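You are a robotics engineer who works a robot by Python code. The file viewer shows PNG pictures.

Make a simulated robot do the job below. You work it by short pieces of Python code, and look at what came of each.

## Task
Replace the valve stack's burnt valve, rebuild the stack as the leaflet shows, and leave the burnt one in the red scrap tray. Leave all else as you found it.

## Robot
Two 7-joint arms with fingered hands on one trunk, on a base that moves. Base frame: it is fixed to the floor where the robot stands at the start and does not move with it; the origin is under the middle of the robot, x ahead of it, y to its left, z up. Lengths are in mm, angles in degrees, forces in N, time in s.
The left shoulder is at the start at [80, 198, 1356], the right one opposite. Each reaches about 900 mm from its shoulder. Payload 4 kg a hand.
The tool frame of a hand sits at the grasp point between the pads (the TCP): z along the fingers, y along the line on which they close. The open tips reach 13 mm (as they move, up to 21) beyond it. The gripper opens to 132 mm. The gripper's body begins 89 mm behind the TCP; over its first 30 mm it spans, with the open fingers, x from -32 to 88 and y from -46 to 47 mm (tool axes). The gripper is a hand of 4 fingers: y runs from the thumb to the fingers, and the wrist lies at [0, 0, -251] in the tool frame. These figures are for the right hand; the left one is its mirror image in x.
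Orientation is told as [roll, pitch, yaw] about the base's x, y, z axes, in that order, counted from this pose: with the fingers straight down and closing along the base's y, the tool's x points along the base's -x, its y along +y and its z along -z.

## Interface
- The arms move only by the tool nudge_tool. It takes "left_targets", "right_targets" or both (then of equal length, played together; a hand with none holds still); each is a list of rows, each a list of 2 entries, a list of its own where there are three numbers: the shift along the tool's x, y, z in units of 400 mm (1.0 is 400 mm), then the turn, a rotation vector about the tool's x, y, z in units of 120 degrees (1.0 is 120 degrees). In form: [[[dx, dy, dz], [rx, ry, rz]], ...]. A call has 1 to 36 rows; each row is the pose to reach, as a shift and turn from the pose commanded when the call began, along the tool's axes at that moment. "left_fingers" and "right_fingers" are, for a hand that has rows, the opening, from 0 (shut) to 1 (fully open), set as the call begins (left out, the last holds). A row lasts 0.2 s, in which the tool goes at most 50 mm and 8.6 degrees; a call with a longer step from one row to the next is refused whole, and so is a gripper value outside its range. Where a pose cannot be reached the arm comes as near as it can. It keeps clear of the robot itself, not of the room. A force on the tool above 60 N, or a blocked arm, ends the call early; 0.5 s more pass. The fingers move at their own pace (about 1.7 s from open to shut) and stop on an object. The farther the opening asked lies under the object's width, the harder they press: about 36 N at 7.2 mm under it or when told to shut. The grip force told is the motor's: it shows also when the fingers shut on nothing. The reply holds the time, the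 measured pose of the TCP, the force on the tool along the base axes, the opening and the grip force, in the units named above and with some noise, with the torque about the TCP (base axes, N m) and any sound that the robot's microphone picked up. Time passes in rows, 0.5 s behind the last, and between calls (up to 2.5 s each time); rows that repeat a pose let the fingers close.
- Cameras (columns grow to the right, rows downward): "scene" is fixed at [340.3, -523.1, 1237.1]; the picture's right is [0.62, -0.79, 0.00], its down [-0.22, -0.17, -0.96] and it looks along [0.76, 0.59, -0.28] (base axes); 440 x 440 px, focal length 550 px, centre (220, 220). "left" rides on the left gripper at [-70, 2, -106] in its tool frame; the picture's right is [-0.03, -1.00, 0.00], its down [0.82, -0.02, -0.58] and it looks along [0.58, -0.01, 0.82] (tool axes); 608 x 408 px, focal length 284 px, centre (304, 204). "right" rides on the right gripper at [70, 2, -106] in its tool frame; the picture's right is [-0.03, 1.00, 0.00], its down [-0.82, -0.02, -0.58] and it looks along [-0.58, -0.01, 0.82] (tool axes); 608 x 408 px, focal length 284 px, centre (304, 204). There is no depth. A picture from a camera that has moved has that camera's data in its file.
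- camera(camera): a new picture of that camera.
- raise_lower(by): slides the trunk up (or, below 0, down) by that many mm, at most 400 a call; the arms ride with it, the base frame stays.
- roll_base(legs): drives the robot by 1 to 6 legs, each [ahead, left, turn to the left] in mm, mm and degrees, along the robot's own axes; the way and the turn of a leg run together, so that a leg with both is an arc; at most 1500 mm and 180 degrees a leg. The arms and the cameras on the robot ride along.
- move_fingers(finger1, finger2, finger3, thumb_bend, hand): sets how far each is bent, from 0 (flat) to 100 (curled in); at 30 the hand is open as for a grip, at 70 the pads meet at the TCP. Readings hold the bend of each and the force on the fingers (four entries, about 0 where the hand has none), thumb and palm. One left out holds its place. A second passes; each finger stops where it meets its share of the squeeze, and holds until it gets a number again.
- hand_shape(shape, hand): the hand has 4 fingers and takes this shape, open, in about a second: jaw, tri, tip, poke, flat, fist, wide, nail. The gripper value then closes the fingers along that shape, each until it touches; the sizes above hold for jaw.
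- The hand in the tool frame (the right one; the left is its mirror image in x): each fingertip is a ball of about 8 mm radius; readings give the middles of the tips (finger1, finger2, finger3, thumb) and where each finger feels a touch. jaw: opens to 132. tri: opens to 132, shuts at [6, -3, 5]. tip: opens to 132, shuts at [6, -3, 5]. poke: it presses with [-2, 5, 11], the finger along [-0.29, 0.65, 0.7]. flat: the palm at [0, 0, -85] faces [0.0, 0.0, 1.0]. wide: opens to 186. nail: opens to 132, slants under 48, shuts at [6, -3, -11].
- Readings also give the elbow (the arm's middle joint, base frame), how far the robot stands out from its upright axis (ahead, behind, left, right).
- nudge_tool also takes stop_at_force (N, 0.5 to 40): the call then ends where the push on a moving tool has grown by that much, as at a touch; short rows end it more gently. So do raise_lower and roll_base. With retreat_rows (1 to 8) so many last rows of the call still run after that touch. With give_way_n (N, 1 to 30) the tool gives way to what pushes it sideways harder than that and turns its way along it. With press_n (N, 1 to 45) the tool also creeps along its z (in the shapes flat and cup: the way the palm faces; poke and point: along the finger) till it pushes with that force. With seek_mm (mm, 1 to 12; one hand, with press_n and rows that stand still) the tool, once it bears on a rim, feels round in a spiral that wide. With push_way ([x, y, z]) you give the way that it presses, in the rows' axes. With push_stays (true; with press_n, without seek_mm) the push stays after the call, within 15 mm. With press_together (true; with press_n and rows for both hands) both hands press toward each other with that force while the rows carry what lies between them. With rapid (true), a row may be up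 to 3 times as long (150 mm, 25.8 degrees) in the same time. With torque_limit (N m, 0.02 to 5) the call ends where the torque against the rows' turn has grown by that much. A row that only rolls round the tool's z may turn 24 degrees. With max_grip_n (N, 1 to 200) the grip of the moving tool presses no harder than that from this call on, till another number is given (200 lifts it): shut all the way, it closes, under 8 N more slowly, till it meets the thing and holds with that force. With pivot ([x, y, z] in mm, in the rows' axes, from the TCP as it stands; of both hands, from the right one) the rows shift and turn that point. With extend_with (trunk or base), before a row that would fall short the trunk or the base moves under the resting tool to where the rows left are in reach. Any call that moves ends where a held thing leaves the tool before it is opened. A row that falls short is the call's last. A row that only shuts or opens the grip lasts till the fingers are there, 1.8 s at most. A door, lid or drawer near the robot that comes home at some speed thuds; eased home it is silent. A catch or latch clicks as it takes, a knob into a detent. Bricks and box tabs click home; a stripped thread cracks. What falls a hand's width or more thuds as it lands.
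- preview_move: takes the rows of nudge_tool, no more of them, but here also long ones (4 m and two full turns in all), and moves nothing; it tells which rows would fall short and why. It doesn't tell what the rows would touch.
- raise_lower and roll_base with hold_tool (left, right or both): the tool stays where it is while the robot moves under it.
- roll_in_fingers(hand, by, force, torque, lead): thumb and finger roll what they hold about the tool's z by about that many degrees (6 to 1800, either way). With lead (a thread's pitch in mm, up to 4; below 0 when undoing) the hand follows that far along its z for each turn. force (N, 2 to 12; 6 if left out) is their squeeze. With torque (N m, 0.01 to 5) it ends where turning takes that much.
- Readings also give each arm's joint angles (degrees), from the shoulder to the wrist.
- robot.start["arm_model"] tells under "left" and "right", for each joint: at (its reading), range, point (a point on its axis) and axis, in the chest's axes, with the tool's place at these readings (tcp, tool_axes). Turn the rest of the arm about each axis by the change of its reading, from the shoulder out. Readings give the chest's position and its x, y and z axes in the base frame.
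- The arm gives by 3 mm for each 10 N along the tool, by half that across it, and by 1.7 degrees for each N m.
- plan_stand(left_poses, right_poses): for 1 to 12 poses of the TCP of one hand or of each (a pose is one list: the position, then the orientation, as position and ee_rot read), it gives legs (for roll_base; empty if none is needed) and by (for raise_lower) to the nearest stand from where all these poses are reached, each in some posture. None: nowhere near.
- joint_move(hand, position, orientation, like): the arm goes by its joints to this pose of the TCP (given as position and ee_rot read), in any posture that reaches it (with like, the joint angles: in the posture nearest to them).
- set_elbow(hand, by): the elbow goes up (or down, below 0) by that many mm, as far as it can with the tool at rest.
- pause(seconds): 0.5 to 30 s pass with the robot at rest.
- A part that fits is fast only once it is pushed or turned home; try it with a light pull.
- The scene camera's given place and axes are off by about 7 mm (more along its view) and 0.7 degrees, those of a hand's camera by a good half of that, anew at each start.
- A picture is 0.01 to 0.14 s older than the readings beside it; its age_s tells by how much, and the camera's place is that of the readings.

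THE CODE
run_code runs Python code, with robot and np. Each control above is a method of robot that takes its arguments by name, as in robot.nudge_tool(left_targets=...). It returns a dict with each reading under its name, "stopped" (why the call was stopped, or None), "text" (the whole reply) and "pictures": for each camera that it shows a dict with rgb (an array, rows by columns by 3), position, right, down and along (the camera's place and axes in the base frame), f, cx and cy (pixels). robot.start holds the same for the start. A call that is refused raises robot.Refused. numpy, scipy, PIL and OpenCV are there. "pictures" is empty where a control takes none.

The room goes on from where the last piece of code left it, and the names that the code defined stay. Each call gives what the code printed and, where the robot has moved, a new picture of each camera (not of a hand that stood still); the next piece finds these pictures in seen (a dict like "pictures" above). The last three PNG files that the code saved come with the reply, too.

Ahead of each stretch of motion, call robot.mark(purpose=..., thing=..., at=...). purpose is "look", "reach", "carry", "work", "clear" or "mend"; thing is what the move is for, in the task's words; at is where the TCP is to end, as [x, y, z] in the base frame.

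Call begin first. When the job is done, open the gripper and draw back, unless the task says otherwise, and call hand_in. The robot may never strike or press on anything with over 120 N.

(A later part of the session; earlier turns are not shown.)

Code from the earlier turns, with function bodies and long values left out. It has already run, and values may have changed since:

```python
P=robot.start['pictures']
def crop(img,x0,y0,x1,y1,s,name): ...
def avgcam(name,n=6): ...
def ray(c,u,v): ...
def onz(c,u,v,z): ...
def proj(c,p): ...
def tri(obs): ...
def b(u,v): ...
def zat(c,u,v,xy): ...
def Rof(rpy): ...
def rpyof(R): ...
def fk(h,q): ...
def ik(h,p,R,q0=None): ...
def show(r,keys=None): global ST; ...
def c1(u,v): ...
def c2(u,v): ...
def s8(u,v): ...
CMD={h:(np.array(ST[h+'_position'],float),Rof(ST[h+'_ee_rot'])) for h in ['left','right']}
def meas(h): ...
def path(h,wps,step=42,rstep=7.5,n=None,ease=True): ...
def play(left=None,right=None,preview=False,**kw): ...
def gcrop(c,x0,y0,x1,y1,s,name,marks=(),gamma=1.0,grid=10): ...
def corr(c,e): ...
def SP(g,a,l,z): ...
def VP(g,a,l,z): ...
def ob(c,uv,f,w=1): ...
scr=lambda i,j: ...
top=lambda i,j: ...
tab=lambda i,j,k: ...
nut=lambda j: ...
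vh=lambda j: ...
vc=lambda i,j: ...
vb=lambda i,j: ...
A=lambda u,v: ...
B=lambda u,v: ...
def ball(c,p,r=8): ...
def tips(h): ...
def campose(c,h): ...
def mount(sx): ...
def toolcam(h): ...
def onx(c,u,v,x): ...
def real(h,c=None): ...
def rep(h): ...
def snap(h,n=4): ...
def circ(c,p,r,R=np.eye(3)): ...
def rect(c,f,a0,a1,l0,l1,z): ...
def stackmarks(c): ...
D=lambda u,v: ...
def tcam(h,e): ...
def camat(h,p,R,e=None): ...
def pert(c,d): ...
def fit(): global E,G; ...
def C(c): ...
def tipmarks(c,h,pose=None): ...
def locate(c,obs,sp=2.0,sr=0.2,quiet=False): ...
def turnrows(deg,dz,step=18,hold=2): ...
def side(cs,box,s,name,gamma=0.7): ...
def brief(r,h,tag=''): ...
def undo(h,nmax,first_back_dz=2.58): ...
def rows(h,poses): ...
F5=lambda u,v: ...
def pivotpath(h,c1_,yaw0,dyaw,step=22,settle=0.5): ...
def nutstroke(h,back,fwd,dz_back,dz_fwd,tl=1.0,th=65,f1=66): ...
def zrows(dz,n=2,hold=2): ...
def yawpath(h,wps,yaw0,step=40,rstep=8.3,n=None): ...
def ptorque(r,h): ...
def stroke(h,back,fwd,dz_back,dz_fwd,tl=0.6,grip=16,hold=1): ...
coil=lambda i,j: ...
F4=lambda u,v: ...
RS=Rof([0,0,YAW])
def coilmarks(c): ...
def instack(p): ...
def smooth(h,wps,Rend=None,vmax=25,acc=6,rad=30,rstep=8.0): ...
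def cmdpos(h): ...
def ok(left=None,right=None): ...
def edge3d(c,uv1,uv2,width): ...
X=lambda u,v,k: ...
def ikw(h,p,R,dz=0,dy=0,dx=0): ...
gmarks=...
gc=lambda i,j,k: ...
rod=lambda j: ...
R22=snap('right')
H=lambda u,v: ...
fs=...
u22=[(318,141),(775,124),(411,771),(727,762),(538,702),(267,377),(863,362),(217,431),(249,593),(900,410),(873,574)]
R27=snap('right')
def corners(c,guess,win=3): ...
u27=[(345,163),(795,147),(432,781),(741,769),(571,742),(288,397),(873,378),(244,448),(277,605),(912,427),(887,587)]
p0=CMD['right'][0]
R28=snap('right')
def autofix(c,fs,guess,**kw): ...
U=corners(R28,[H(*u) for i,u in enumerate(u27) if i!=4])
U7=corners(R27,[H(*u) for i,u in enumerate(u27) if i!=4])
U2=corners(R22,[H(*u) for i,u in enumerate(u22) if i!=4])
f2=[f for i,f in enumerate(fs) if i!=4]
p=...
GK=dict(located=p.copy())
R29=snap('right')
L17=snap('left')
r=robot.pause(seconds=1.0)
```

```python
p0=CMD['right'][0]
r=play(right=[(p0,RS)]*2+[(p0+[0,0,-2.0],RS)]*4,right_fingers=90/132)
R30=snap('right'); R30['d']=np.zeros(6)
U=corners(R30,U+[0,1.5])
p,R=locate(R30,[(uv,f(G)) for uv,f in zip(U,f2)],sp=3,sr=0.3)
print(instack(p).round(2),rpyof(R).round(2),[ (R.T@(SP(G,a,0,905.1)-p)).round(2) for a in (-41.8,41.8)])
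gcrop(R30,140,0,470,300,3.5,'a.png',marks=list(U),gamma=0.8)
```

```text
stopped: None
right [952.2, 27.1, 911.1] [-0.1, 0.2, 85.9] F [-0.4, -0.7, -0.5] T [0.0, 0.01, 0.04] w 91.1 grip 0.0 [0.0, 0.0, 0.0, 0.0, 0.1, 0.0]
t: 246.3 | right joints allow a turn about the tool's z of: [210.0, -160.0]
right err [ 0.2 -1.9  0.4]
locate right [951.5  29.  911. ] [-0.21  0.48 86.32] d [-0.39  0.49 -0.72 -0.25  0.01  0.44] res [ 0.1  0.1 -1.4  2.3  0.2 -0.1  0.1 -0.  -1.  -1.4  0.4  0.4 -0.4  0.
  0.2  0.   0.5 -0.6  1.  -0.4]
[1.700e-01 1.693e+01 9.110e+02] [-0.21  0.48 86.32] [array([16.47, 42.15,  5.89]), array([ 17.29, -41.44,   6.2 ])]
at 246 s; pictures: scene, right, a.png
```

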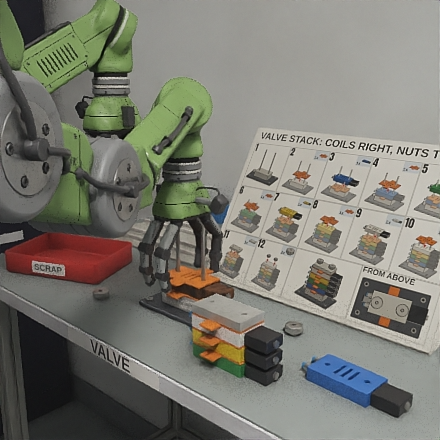

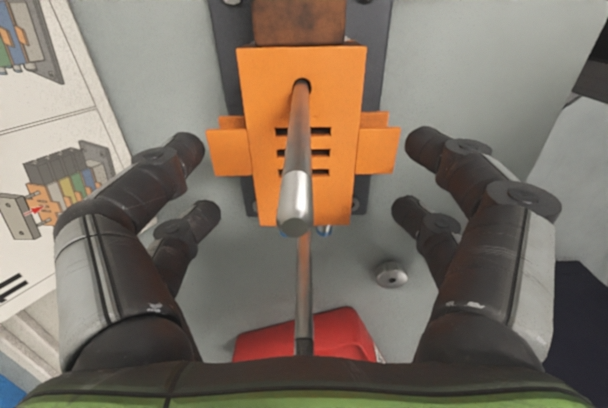

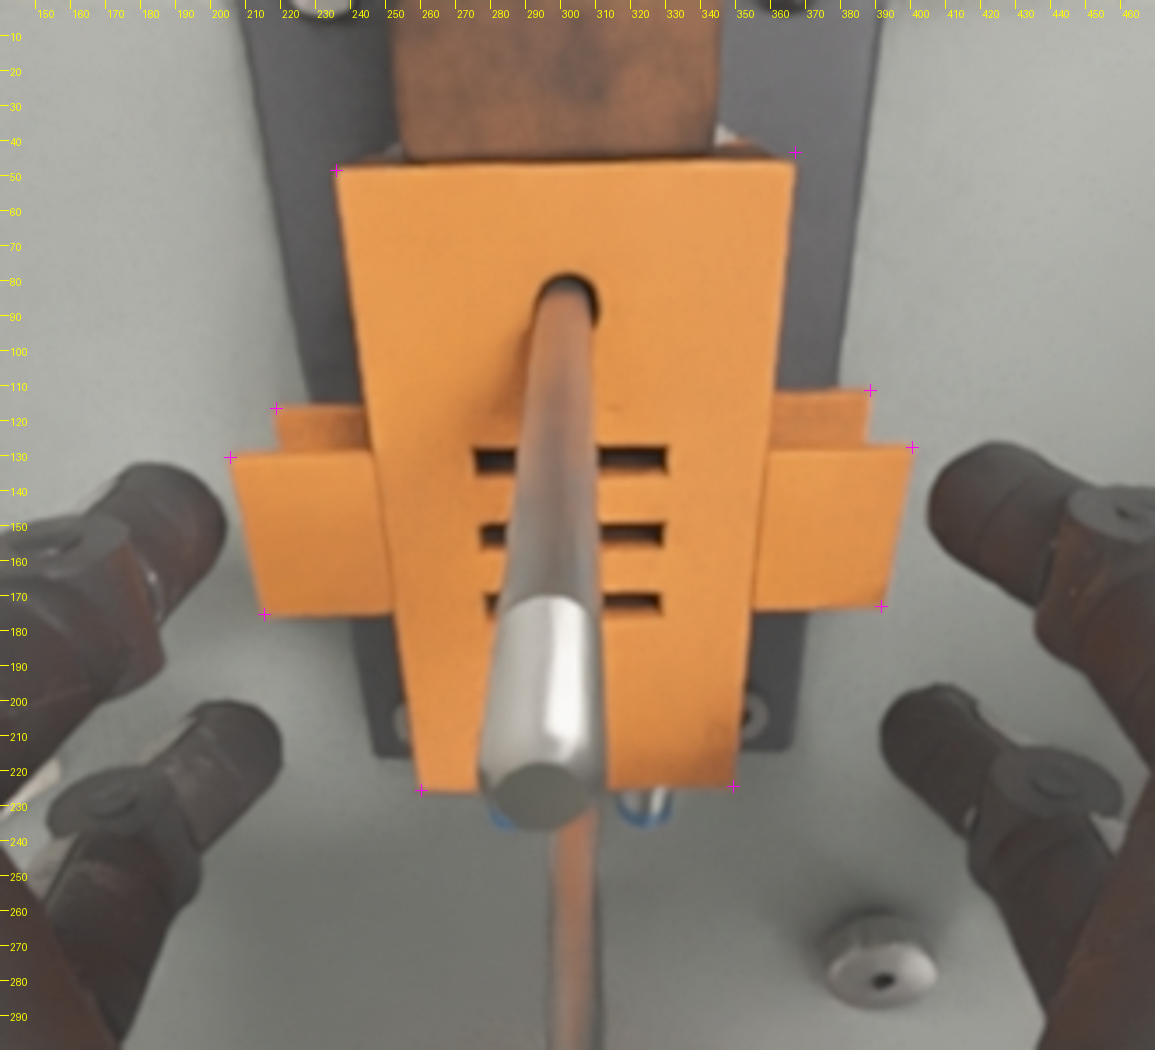

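```python
CMD['right']=(p,RS); GK['located']=p.copy()
r=play(right=[CMD['right']]*8,right_fingers=0,max_grip_n=4)
print(r['right_fingertips'],r.get('right_touch'),r.get('right_mean force'))
def offs(r,h):
    T=r.get(h+'_touch') or [None]*4
    return [None if t is None else round(t[2]-f[2],1) for t,f in zip(T,r[h+'_fingertips'])]
print(offs(r,'right'))
if all(o is not None for o in offs(r,'right')):
    robot.mark(purpose='carry',thing='gasket',at=[950,-330,1000])
    r=play(right=[(p+[0,0,z],RS) for z in (1,2.5,4.5,6,6,6,6)])
    print(r['right_fingertips'],r.get('right_touch'),r.get('right_mean force'),offs(r,'right'))
R31=snap('right'); R31['d']=np.zeros(6); L18=snap('left')
gcrop(R31,140,0,470,300,3.5,'a.png',gamma=0.8)
gcrop(L18,240,190,390,320,7,'b.png',gamma=0.7)
```

```text
stopped: None
right [952.4, 27.0, 911.1] [-0.1, 0.3, 85.8] F [0.3, 0.1, -0.1] T [-0.03, 0.01, 0.0] w 67.4 grip 3.9 [2.8, 3.7, 3.3, 0.1, 3.3, 0.1]
t: 248.6 | right joints allow a turn about the tool's z of: [210.0, -160.0]
right err [ 0.9 -2.   0.1]
[[17.5, 48.3, 5.0], [-18.0, 30.7, 5.7], [-18.5, -30.4, 5.1], [19.4, -48.4, 5.6]] [[17.7, 41.8, 5.1], [-17.8, 24.0, 6.0], [-17.3, -23.5, 5.9], [19.8, -41.9, 5.5]] [0.1, -0.12, 0.04]
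[0.1, 0.3, 0.8, -0.1]
stopped: None
right [950.6, 28.5, 917.6] [-0.2, 0.3, 86.0] F [1.0, -1.3, -0.8] T [0.01, -0.01, -0.01] w 67.4 grip 3.9 [2.9, 3.4, 3.2, 0.0, 3.4, 0.0]
t: 250.1 | right joints allow a turn about the tool's z of: [210.0, -160.0]
right err [-0.9 -0.5  0.6]
[[17.5, 48.3, 5.0], [-18.0, 30.7, 5.7], [-18.5, -30.4, 5.1], [19.4, -48.4, 5.6]] [[17.8, 41.7, 4.8], [-18.1, 23.3, 4.4], [-18.2, -24.4, 5.5], [19.4, -42.8, 4.9]] [0.17, 0.01, -0.19] [-0.2, -1.3, 0.4, -0.7]
at 250 s; pictures: scene, right, a.png, b.png
```

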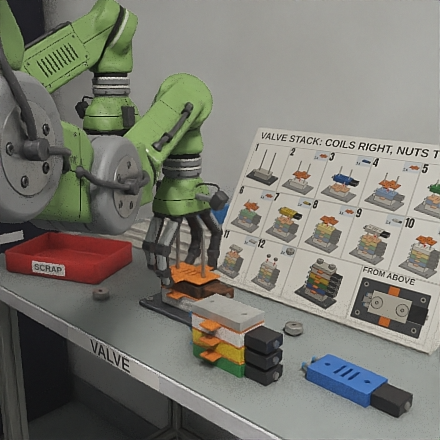

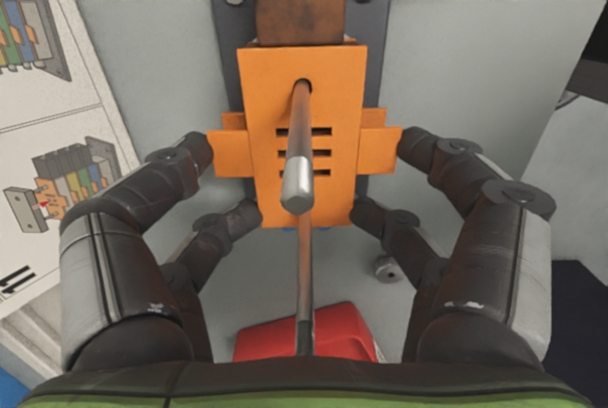

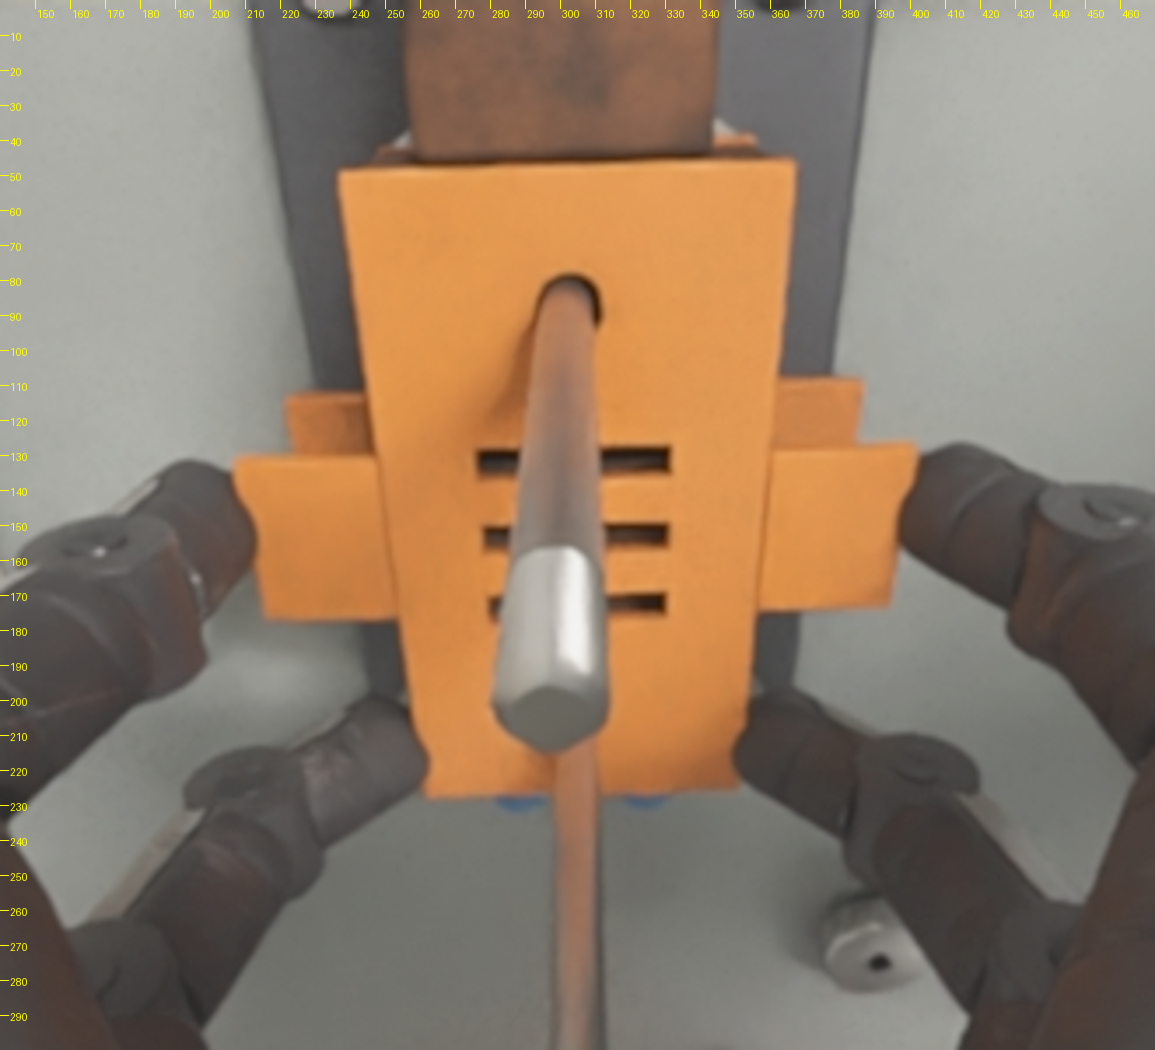

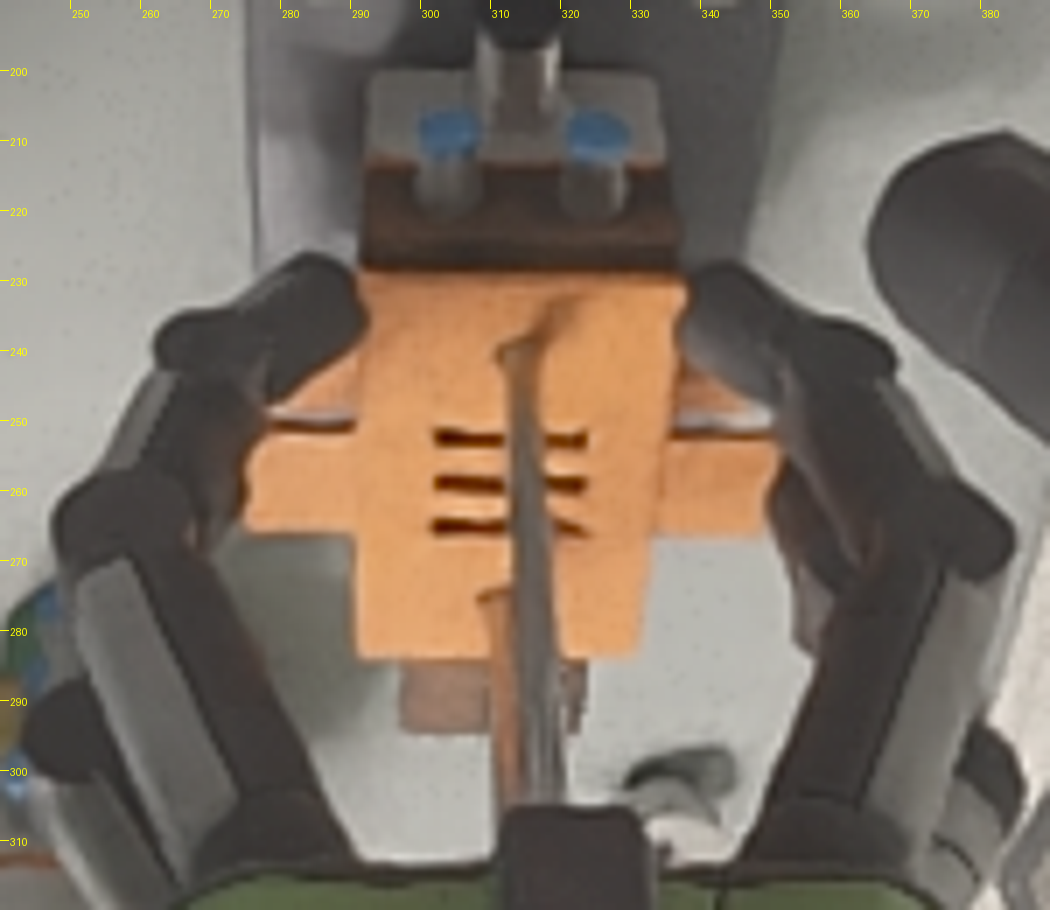

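```python
p=GK['located']
r=play(right=[(p+[0,0,z],RS) for z in (8,12,20,30,40,50,60,70,77,81,82,82,82)],right_fingers=0,max_grip_n=7,stop_at_force=4)
print(r['right_fingertips'],r.get('right_touch'),r.get('right_mean force'),offs(r,'right'))
R32=snap('right',6); R32['d']=np.zeros(6); GK['ref']=R32; GK['refread']=meas('right')
gcrop(R32,190,0,420,250,4.5,'a.png',gamma=0.8)
```

```text
stopped: None
right [950.8, 28.8, 992.8] [-0.2, 0.3, 86.0] F [0.0, -0.1, 0.0] T [0.04, -0.03, 0.04] w 66.1 grip 6.9 [6.0, 6.1, 5.6, 0.0, 6.5, 0.1]
t: 254.1 | right joints allow a turn about the tool's z of: [210.0, -150.0]
right err [-0.7 -0.2 -0.2]
[[17.8, 46.4, 4.8], [-17.8, 28.4, 5.4], [-18.5, -30.4, 5.1], [19.4, -48.4, 5.6]] [[17.4, 41.7, 5.2], [-17.8, 23.9, 5.0], [-18.7, -23.5, 4.9], [18.7, -41.6, 5.2]] [-0.01, -0.05, 0.26] [0.4, -0.4, -0.2, -0.4]
at 254 s; pictures: scene, right, a.png
```

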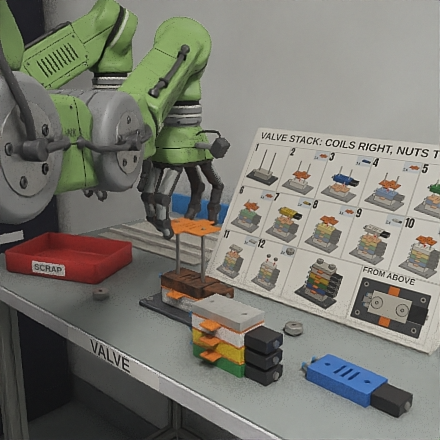

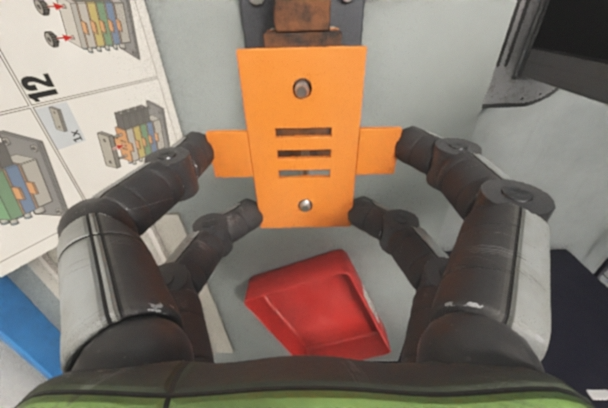

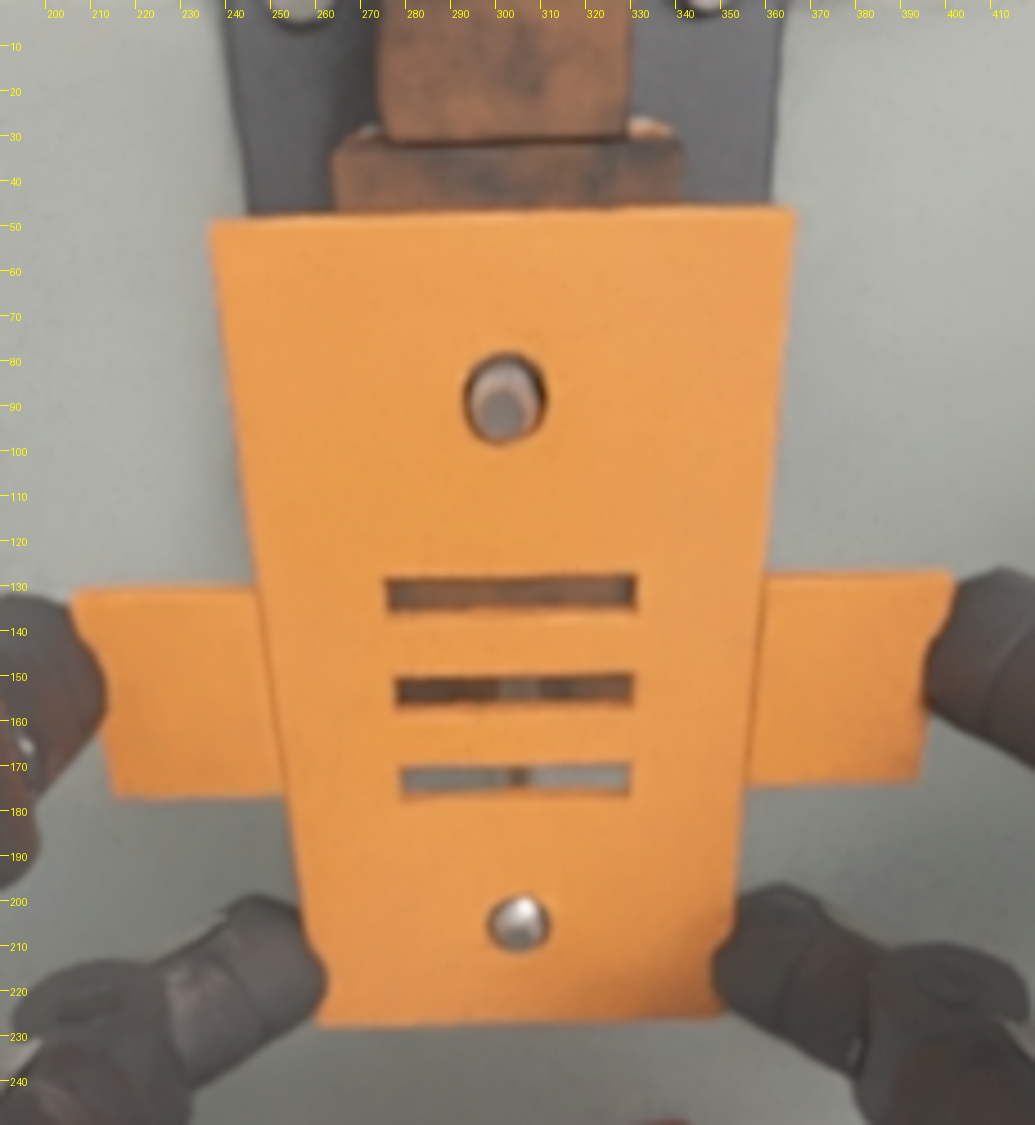

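```python
p0=CMD['right'][0]
pr=[(p0+[0,0,z],RS) for z in (3,8,14)]
keep=CMD['right']; CMD['right']=pr[-1]
pr+=smooth('right',[p0+[0,0,28],(950,-120,1020),(955,-340,1000)],RS,vmax=40,acc=9,rad=20)
CMD['right']=keep
CMD['left']=(np.array([944.8,170.8,1030.5]),Rof([-0.3,0.2,85.8]))
pl=[CMD['left']]*6+smooth('left',[(952,70,990),SP(G,0,0,955),SP(G,0,0,925)],RS,vmax=30,acc=9,rad=20)
print(len(pl),len(pr))
for i in range(0,max(len(pl),len(pr)),2): print(pl[min(i,len(pl)-1)][0].round(0),pr[min(i,len(pr)-1)][0].round(0))
robot.mark(purpose='reach',thing='burnt valve',at=SP(G,0,0,906).round(0).tolist())
if ok(pl,pr):
    r=play(pl,pr,left_fingers=70/132)
    print(offs(r,'right'))
    L19=snap('left'); L19['d']=np.zeros(6)
    def vmarks(c,z):
        c=C(c); M=[rect(c,SP,-23.7,23.7,-41.7,41.7,z),rect(c,SP,-41.8,41.8,-11,11,G['g0'])]
        for j in (-1,1):
            M+=[circ(c,SP(G,0,27.9*j,z),3.6),circ(c,SP(G,0,27.9*j,G['zr']),3)]
            for i in (-1,1): M.append(proj(c,SP(G,i*G['sa'],j*G['sl'],G['zs'])))
        return M
    gcrop(L19,170,0,440,360,3.2,'a.png',marks=vmarks(L19,903.6),gamma=0.65)
```

```text
16 16
[ 945.  171. 1030.] [951.  29. 996.]
[ 945.  171. 1030.] [ 951.   29. 1007.]
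[ 945.  171. 1030.] [ 951.   11. 1021.]
[ 945.  163. 1028.] [ 951.  -52. 1020.]
[ 948.  126. 1013.] [ 950. -131. 1019.]
[951.  77. 992.] [ 952. -211. 1012.]
[951.  31. 966.] [ 954. -286. 1005.]
[950.  12. 933.] [ 955. -331. 1001.]
stopped: None
left [949.4, 12.2, 923.5] [0.1, -0.2, 85.9] F [-0.1, 0.4, -0.4] T [-0.02, 0.03, -0.04] w 69.7 grip 0.0 [0.0, 0.0, 0.1, 0.0, 0.0, 0.0]
right [954.2, -340.2, 1000.2] [-0.3, 0.2, 86.0] F [-0.7, 0.5, 0.1] T [-0.02, 0.03, 0.0] w 66.1 grip 7.0 [5.8, 6.3, 5.6, 0.0, 6.6, 0.0]
t: 258.3 | left joints allow a turn about the tool's z of: [150.0, -220.0] | right joints allow a turn about the tool's z of: [260.0, -110.0]
left err [-0.7  0.1 -1.5]
right err [-0.8 -0.2  0.2]
[-0.2, -0.9, 0.1, -1.0]
at 258 s; pictures: scene, right, left, a.png
```

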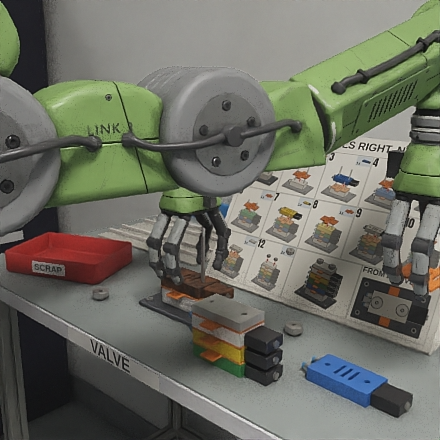

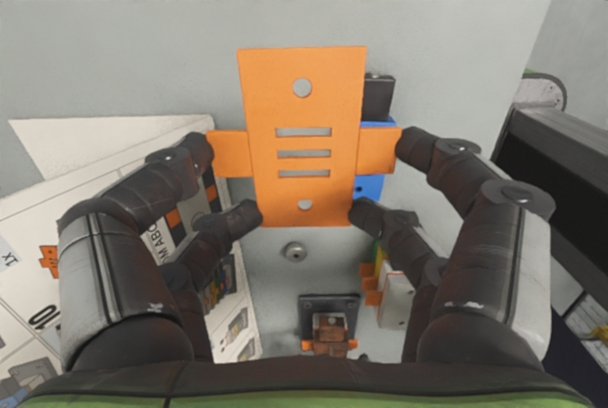

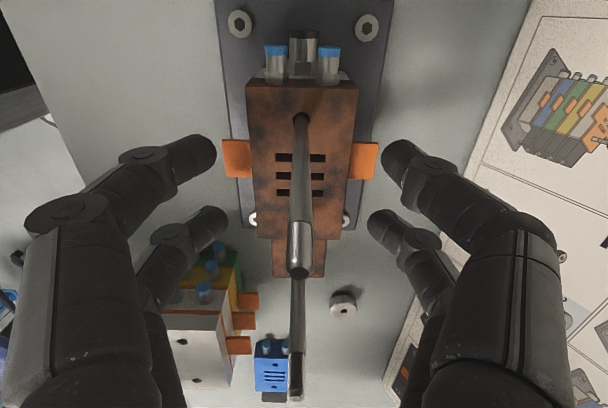

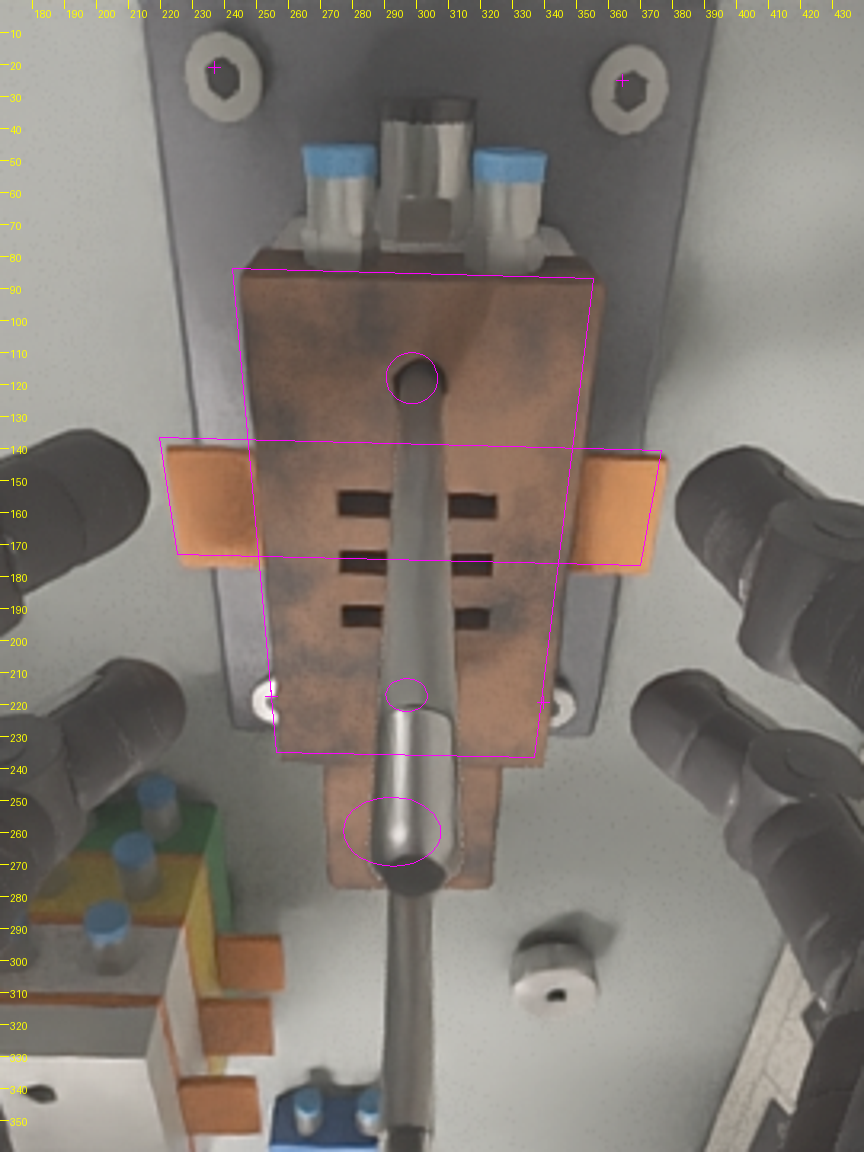

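```python
H=lambda u,v:(170+u/3.2,v/3.2)
vt=lambda i,j:(lambda g:SP(g,i*g['W'],j*g['L'],g['g0']+18.1))
o19=[((223,77),scr(-1,1)),((630,91),scr(1,1)),((241,277),vt(-1,1)),((604,286),vt(1,1)),((281,762),vt(-1,-1)),((544,766),vt(1,-1)),((166,448),tab(-1,1,0)),((181,566),tab(-1,-1,0)),((667,458),tab(1,1,0)),((649,574),tab(1,-1,0)),((412,876),rod(1))]
p,R=locate(L19,[(H(*uv),f(G)) for uv,f in o19],sp=3,sr=0.3)
print(instack(p))
CMD['left']=(p,Rof([0.1,-0.15,85.9]))
tg=SP(G,0,0,906.0)
r=play(path('left',[(tg,RS)],step=4),stop_at_force=3)
print(r['left_finger forces'])
r=play([CMD['left']]*3,left_fingers=0,max_grip_n=16)
print(r['left_fingertips'],r.get('left_touch'),r.get('left_mean force'),offs(r,'left'))
print(r['right_finger forces'],offs(r,'right'))
L20=snap('left'); L20['d']=np.zeros(6)
gcrop(L20,170,0,440,360,3.2,'a.png',marks=vmarks(L20,903.6),gamma=0.65)
```

```text
locate left [949.7  12.8 923.7] [-2.00e-02  1.10e-01  8.58e+01] d [-1.18  1.18 -1.93 -0.27 -0.03 -0.08] res [-1.  -0.6  0.4 -1.1 -0.4  1.2  0.   1.4  0.5  0.3 -0.7  0.5 -0.2 -0.1
  0.6 -0.5  0.9  0.5 -0.3  0.1  0.1 -0.6]
[-4.60408535e-01  6.57051876e-01  9.23676176e+02]
stopped: None
left [950.6, 13.0, 907.6] [0.2, -0.2, 85.9] F [0.2, 0.3, -0.1] T [-0.01, 0.02, 0.01] w 69.7 grip 0.2 [0.1, 0.0, 0.1, 0.0, 0.0, 0.0]
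t: 259.9 | left joints allow a turn about the tool's z of: [150.0, -210.0]
left err [0.5 0.9 1.6]
[0.1, 0.0, 0.1, 0.0, 0.0, 0.0]
stopped: None
left [950.8, 13.2, 907.1] [0.1, -0.3, 85.9] F [0.7, -0.4, 0.2] T [-0.01, -0.01, -0.03] w 42.1 grip 16.4 [13.9, 13.4, 13.7, 0.0, 14.1, 0.0]
t: 261.6 | left joints allow a turn about the tool's z of: [150.0, -210.0]
left err [0.7 1.1 1.1]
[[-18.2, 29.1, 4.9], [17.5, 28.5, 5.3], [17.7, -29.1, 5.0], [-18.4, -28.8, 4.9]] [[-18.3, 24.1, 5.2], [17.7, 24.3, 4.4], [17.6, -23.4, 4.2], [-17.8, -24.4, 4.5]] [0.38, 0.16, 0.15] [0.3, -0.9, -0.8, -0.4]
[5.8, 6.3, 5.7, 0.0, 6.6, 0.0] [0.5, -0.4, 0.1, -0.4]
at 262 s; pictures: scene, left, a.png
```

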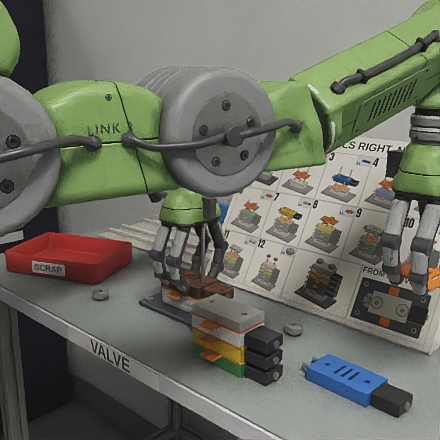

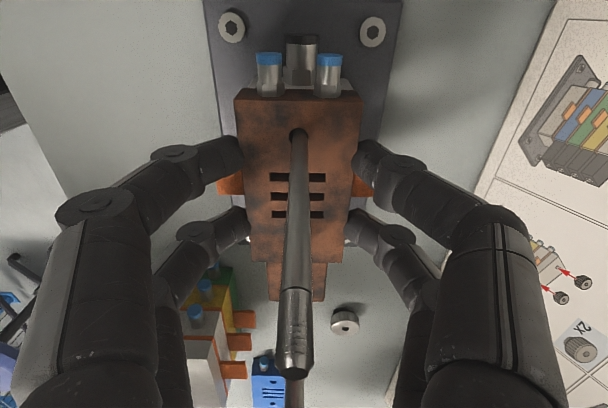

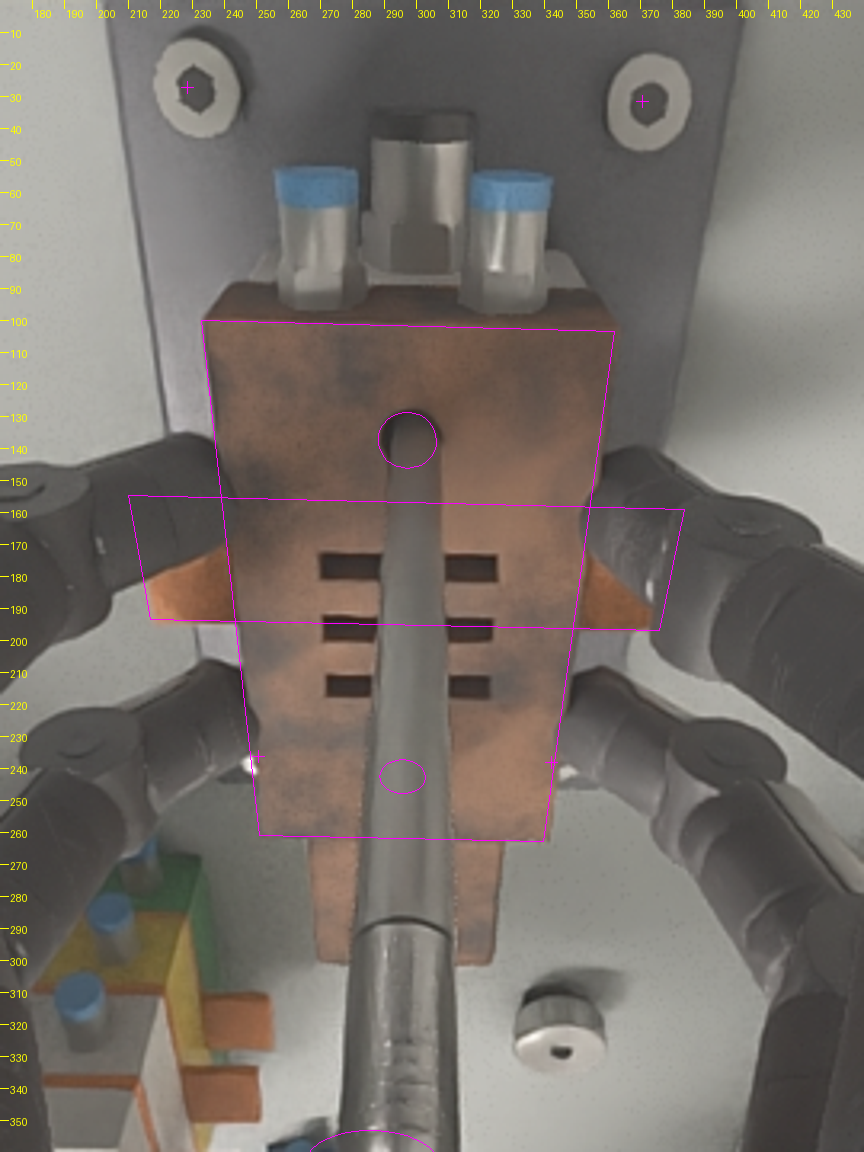

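```python
robot.mark(purpose='carry',thing='burnt valve',at=[950,330,874])
BV=dict(grip=L20,cmd=CMD['left'])
p0=CMD['left'][0]
pl=[(p0+[0,0,z],RS) for z in (2,6,14,26,40,54,68,82,92,98,100,100,100)]
if ok(pl):
    r=play(pl,stop_at_force=10)
    print(r['left_fingertips'],r.get('left_mean force'),offs(r,'left'),r['left_joint angles'])
    L21=snap('left',6); L21['d']=np.zeros(6); BV['ref']=L21; BV['refread']=meas('left')
    gcrop(L21,200,0,400,310,3.6,'a.png',marks=vmarks(L21,1003.6),gamma=0.65)
    gcrop(R32,235,240,400,365,7,'b.png')
```

```text
stopped: None
left [951.0, 13.8, 1006.6] [0.1, -0.3, 85.8] F [0.5, -1.3, -1.2] T [-0.03, 0.0, -0.06] w 42.1 grip 16.1 [14.5, 14.1, 14.3, 0.1, 15.4, 0.0]
t: 266.5 | left joints allow a turn about the tool's z of: [150.0, -220.0]
left err [0.9 1.7 0.6]
[[-18.2, 29.1, 4.9], [17.5, 28.5, 5.3], [17.7, -29.1, 5.0], [-18.4, -28.8, 4.9]] [0.79, -1.5, -1.72] [0.3, -0.7, -0.3, -0.5] [-22.4, 6.4, 62.7, 48.5, 107.6, 161.7, -49.9]
at 267 s; pictures: scene, left, a.png, b.png
```

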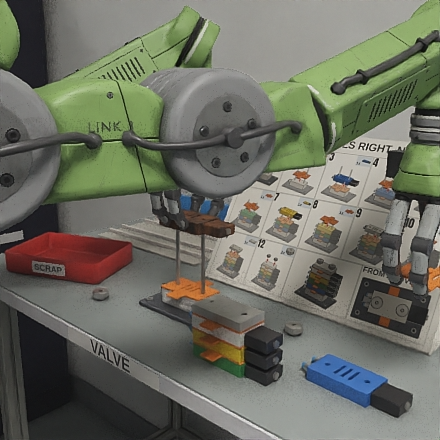

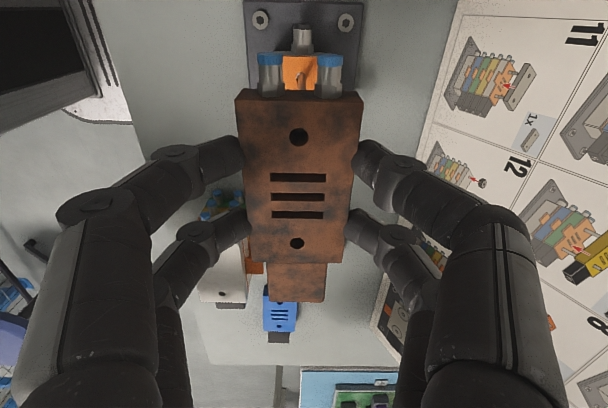

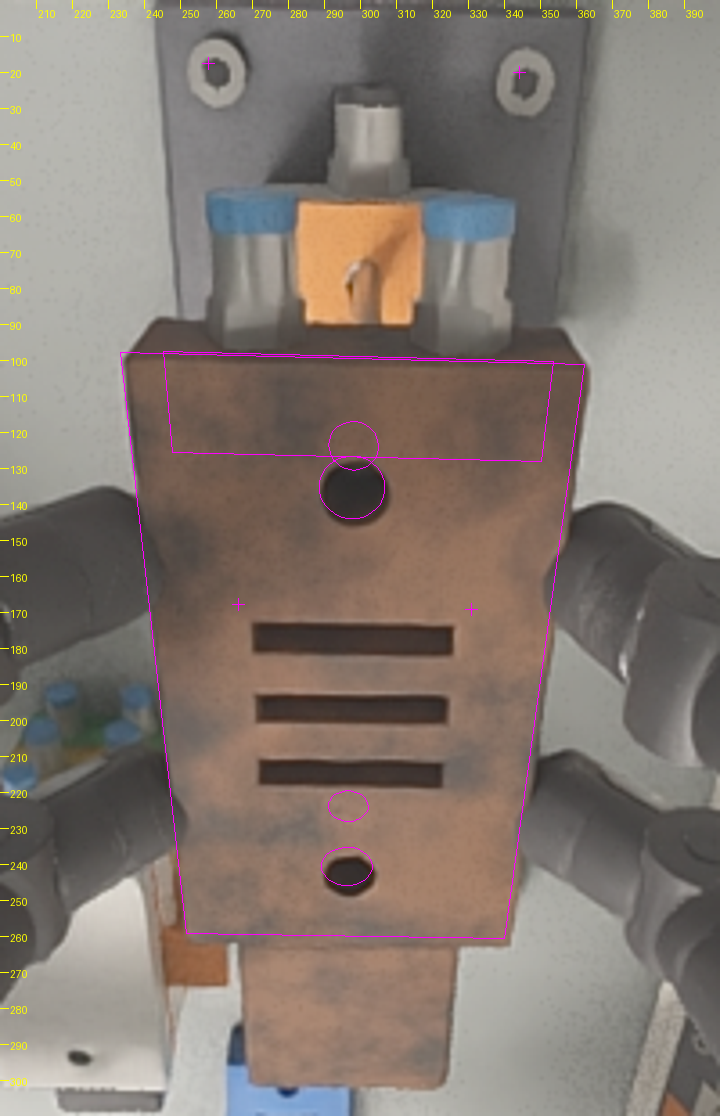

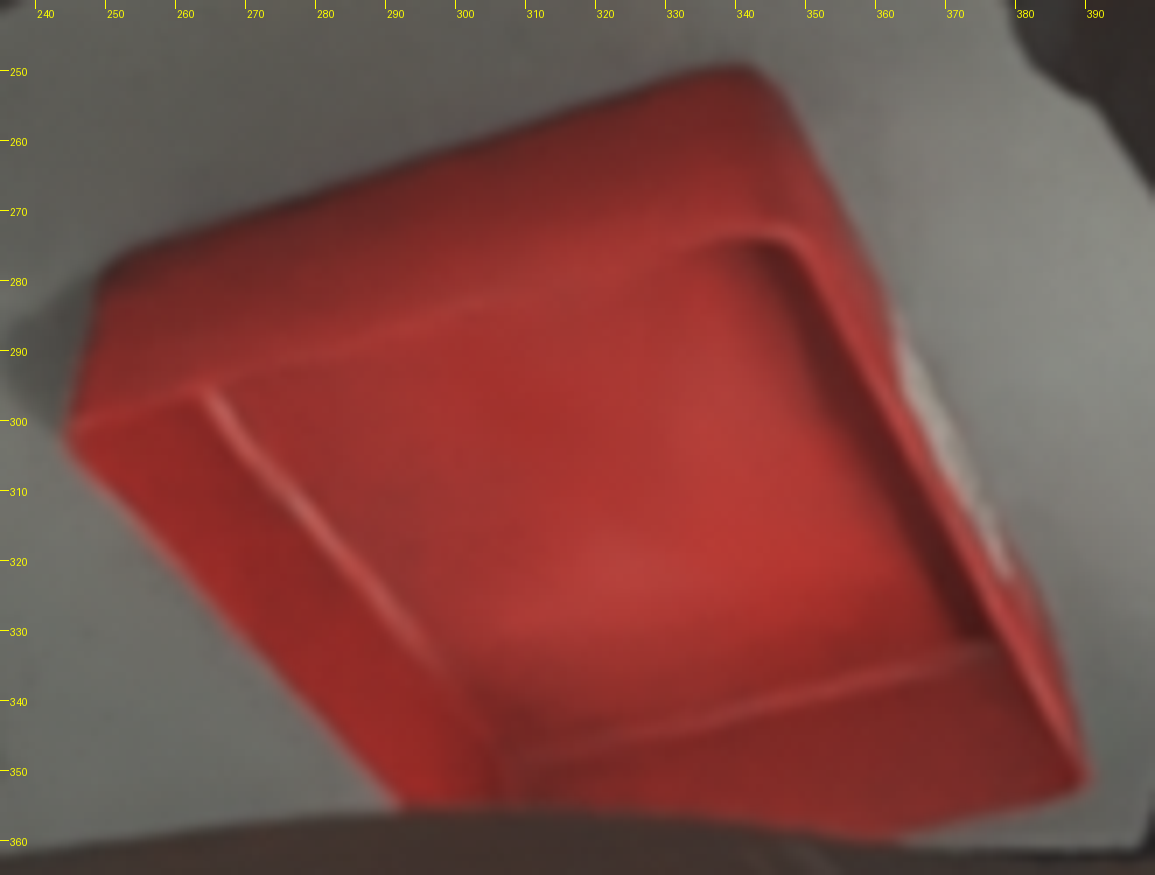

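```python
cc=C(R32); K=lambda u,v:(235+u/7,240+v/7)
T3=[onz(cc,*K(*uv),889) for uv in [(60,432),(802,230),(1100,785)]]; print(np.round(T3))
print([onz(cc,*K(*uv),851).round(0) for uv in [(105,262),(752,58)]])
cen=(T3[0]+T3[2])/2; d=T3[2]-T3[1]; tyaw=np.degrees(np.arctan2(d[1],d[0])); print(cen,tyaw,np.linalg.norm(T3[0]-T3[1]),np.linalg.norm(d))
cen=(cen+np.array([954,318,889]))/2; tyaw=(tyaw+109)/2
TT=cen+12*np.array([np.cos(np.radians(tyaw)),np.sin(np.radians(tyaw)),0]); print(TT,tyaw)
p0=CMD['left'][0]
pl=[(p0+[0,0,z],RS) for z in (3,9,16)]
keep=CMD['left']; CMD['left']=pl[-1]
pl+=smooth('left',[p0+[0,0,28],(952,150,1030),(TT[0],TT[1]-10,965),(TT[0],TT[1],925)],Rof([0,0,tyaw]),vmax=42,acc=10,rad=40)
CMD['left']=keep
if ok(pl):
    r=play(pl)
    print(r['right_finger forces'],offs(r,'right'))
```

```text
[[1049.  249.  889.]
 [ 918.  209.  889.]
 [ 857.  389.  889.]]
[array([1047.,  249.,  851.]), array([922., 207., 851.])]
[953.29506975 319.28386302 889.        ] 108.63377235421763 137.18853387101365 190.11056238972338
[949.77699875 330.00058241 889.        ] 108.81688617710881
stopped: None
left [951.5, 329.5, 924.3] [-0.1, 0.2, 108.7] F [0.9, 0.6, -1.6] T [0.06, 0.01, -0.02] w 42.3 grip 16.0 [14.4, 14.0, 13.8, 0.0, 14.7, 0.1]
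t: 270.6 | left joints allow a turn about the tool's z of: [140.0, -240.0]
left err [ 1.7 -0.5 -0.7]
[5.8, 5.8, 5.4, 0.0, 6.1, 0.0] [0.4, -0.9, -0.2, 0.1]
at 271 s; pictures: scene, left
```

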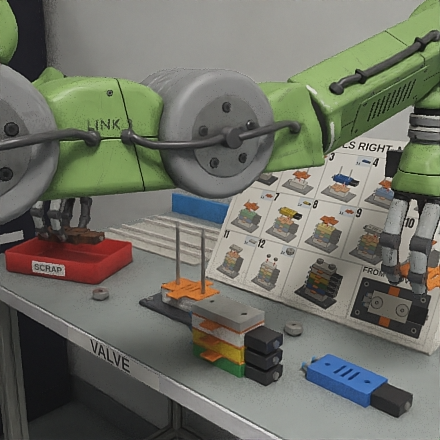

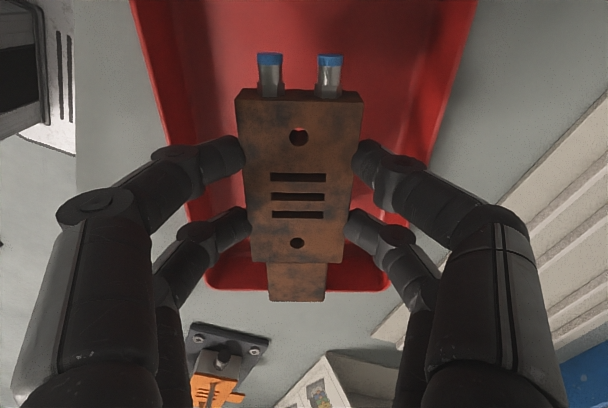

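```python
L22=snap('left',2); L22['d']=np.zeros(6); p,R=campose(L22,'left')
print([(R.T@(onz(C(L22),*uv,889)-p)).round(0) for uv in [(297,291),(128,0),(477,0)]])
p0,Rt=CMD['left']
r=play(path('left',[((p0[0]-1,p0[1],885),None)],step=20))
r=play(path('left',[((p0[0]-1,p0[1],866),None)],step=3.5,ease=False),stop_at_force=3)
print(r['left_fingertips'],r.get('left_touch'))
robot.mark(purpose='clear',thing='burnt valve',at=[950,320,960])
r=play([CMD['left']],left_fingers=58/132)
print(r['left_fingertips'],r.get('left_touch'))
```

```text
[array([109.,   0.,  35.]), array([-70.,  69.,  35.]), array([-73., -69.,  35.])]
stopped: None
left [950.3, 329.8, 884.5] [-0.1, 0.2, 108.7] F [0.3, -0.4, -1.9] T [0.01, 0.01, 0.03] w 42.3 grip 16.3 [14.5, 14.0, 13.9, 0.0, 14.6, 0.0]
t: 272.0 | left joints allow a turn about the tool's z of: [140.0, -230.0]
left err [ 1.5 -0.2 -0.5]
stopped: stopped in row 6 (left hand): the force on the tool changed by as much as was asked; the commanded pose now lies on the row's line, as far along as the tool got
left [949.3, 330.3, 873.9] [-0.1, 0.2, 108.7] F [0.2, 0.4, -0.8] T [0.07, 0.01, 0.02] w 42.0 grip 16.0 [15.0, 14.0, 14.0, 0.1, 15.2, 0.0]
t: 273.7 | left joints allow a turn about the tool's z of: [140.0, -220.0] | stopped in row 6 (left hand): the force on the tool changed by as much as was asked; the commanded pose now lies on the row's line, as far along as the tool got
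[[-18.2, 29.1, 4.9], [17.5, 28.5, 5.3], [17.7, -29.1, 5.0], [-18.4, -28.8, 4.9]] [[-17.3, 24.5, 5.1], [18.1, 23.6, 6.1], [17.9, -23.7, 6.0], [-17.8, -24.0, 5.6]]
stopped: None
left [949.0, 330.3, 874.1] [-0.1, 0.3, 108.7] F [0.2, -0.1, 0.1] T [-0.02, 0.02, 0.03] w 57.1 grip 0.0 [0.0, 0.0, 0.0, 0.0, 0.1, 0.0]
t: 274.9 | left joints allow a turn about the tool's z of: [140.0, -220.0]
left err [-0.3  0.   0.2]
[[-17.6, 37.4, 4.6], [18.4, 36.5, 4.6], [18.0, -37.1, 5.1], [-17.9, -35.4, 4.8]] None
at 275 s; pictures: scene, left
```

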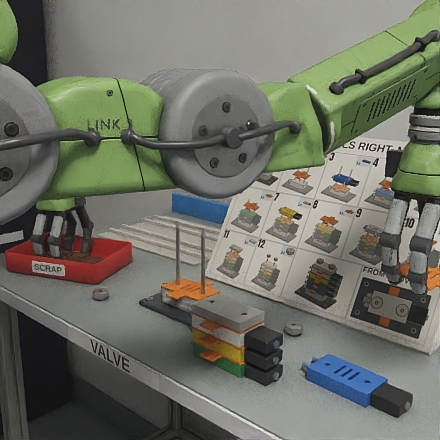

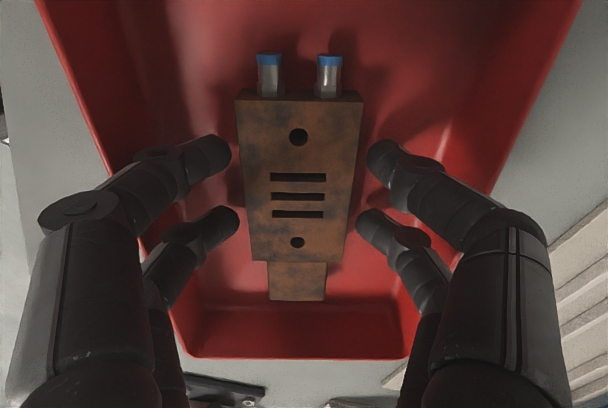

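```python
print('chair',onz(P['left'],560,225,60).round(0),onz(P['left'],530,222,30).round(0))
p0,Rt=CMD['left']
pl=smooth('left',[(p0[0],p0[1],960),(955,190,1028),(955,130,1028)],Rof([0,0,85]),vmax=42,acc=12,rad=45)
if ok(pl):
    r=play(pl)
    robot.mark(purpose='reach',thing='spare blue valve',at=[903,-279,872])
    r=robot.roll_base(legs=[[0,-90,0]]); show(r); print(r['robot x, y, heading'],r['chest position'],offs(r,'right'))
```

```text
chair [ -333. -1067.    60.] [-341. -947.   30.]
stopped: None
left [955.5, 130.4, 1026.1] [0.3, -0.1, 84.9] F [-0.4, -0.5, 0.6] T [-0.05, 0.03, 0.0] w 57.2 grip 0.0 [0.0, 0.0, 0.0, 0.1, 0.0, 0.0]
t: 278.3 | left joints allow a turn about the tool's z of: [120.0, -230.0]
left err [ 0.5  0.4 -1.9]
stopped: None
left [949.5, 35.7, 1025.5] [0.3, -0.3, 85.0] F [0.4, 0.1, -0.7] T [-0.01, -0.01, 0.02] w 57.2 grip 0.1 [0.0, 0.1, 0.1, 0.0, 0.0, 0.0]
right [946.6, -435.3, 999.6] [-0.2, 0.1, 85.7] F [-0.4, -0.6, -1.0] T [0.06, 0.02, 0.0] w 65.6 grip 7.1 [5.8, 5.9, 5.5, 0.1, 6.2, 0.0]
t: 280.1
[417.9, -60.3, -4.4] [424.0, -62.2, 1347.5] [0.8, -0.5, 0.0, -1.2]
at 280 s; pictures: scene, right, left
```

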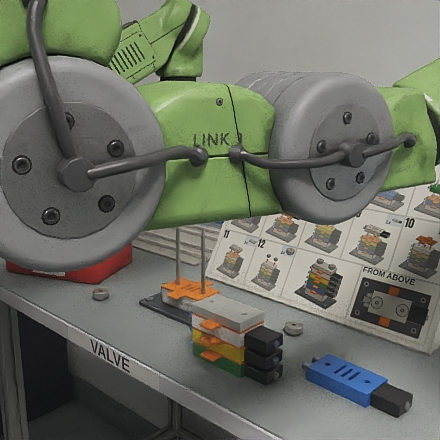

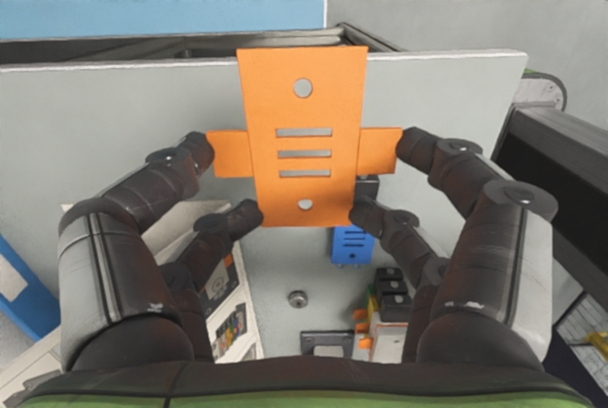

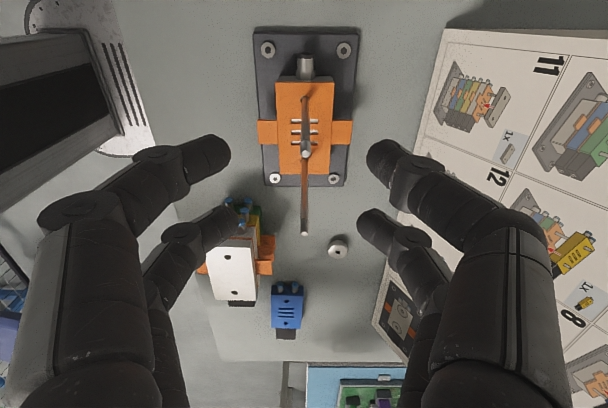

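```python
L23=snap('left'); L23['d']=np.zeros(6)
CMD['left']=(campose(L23,'left')[0]*0.5+meas('left')[0]*0.5,Rof([0.25,-0.2,85.0]))
CMD['right']=(meas('right')[0],Rof([-0.2,0.15,85.7]))
print(CMD['left'][0])
RV=Rof([0,0,82.7])
pl=smooth('left',[(935,-80,1022),(904,-262,965),(902.5,-280,902)],RV,vmax=42,acc=11,rad=45)
if ok(pl):
    r=play(pl,left_fingers=72/132); print(r['left_joint angles'],offs(r,'right'))
    L24=snap('left'); L24['d']=np.zeros(6)
    gcrop(L24,200,0,400,310,3.6,'a.png',marks=[rect(C(L24),VP,-23.7,23.7,-41.7,41.7,G['Vz'])],gamma=0.65)
gcrop(L23,240,15,380,245,5,'b.png',marks=gmarks(L23,0),gamma=0.7)
```

```text
[ 949.88975195   34.71405502 1025.731061  ]
stopped: None
left [900.1, -277.7, 902.4] [0.3, -0.1, 82.4] F [-0.2, 0.2, -0.1] T [-0.01, -0.05, 0.03] w 71.6 grip 0.0 [0.0, 0.0, 0.0, 0.1, 0.0, 0.0]
t: 283.0 | left joints allow a turn about the tool's z of: [180.0, -170.0]
left err [-2.4  2.3  0.4]
[-42.8, 36.8, 14.9, 48.1, 136.7, 124.2, -3.9] [0.6, -0.5, -0.5, -1.2]
at 283 s; pictures: scene, left, a.png, b.png
```

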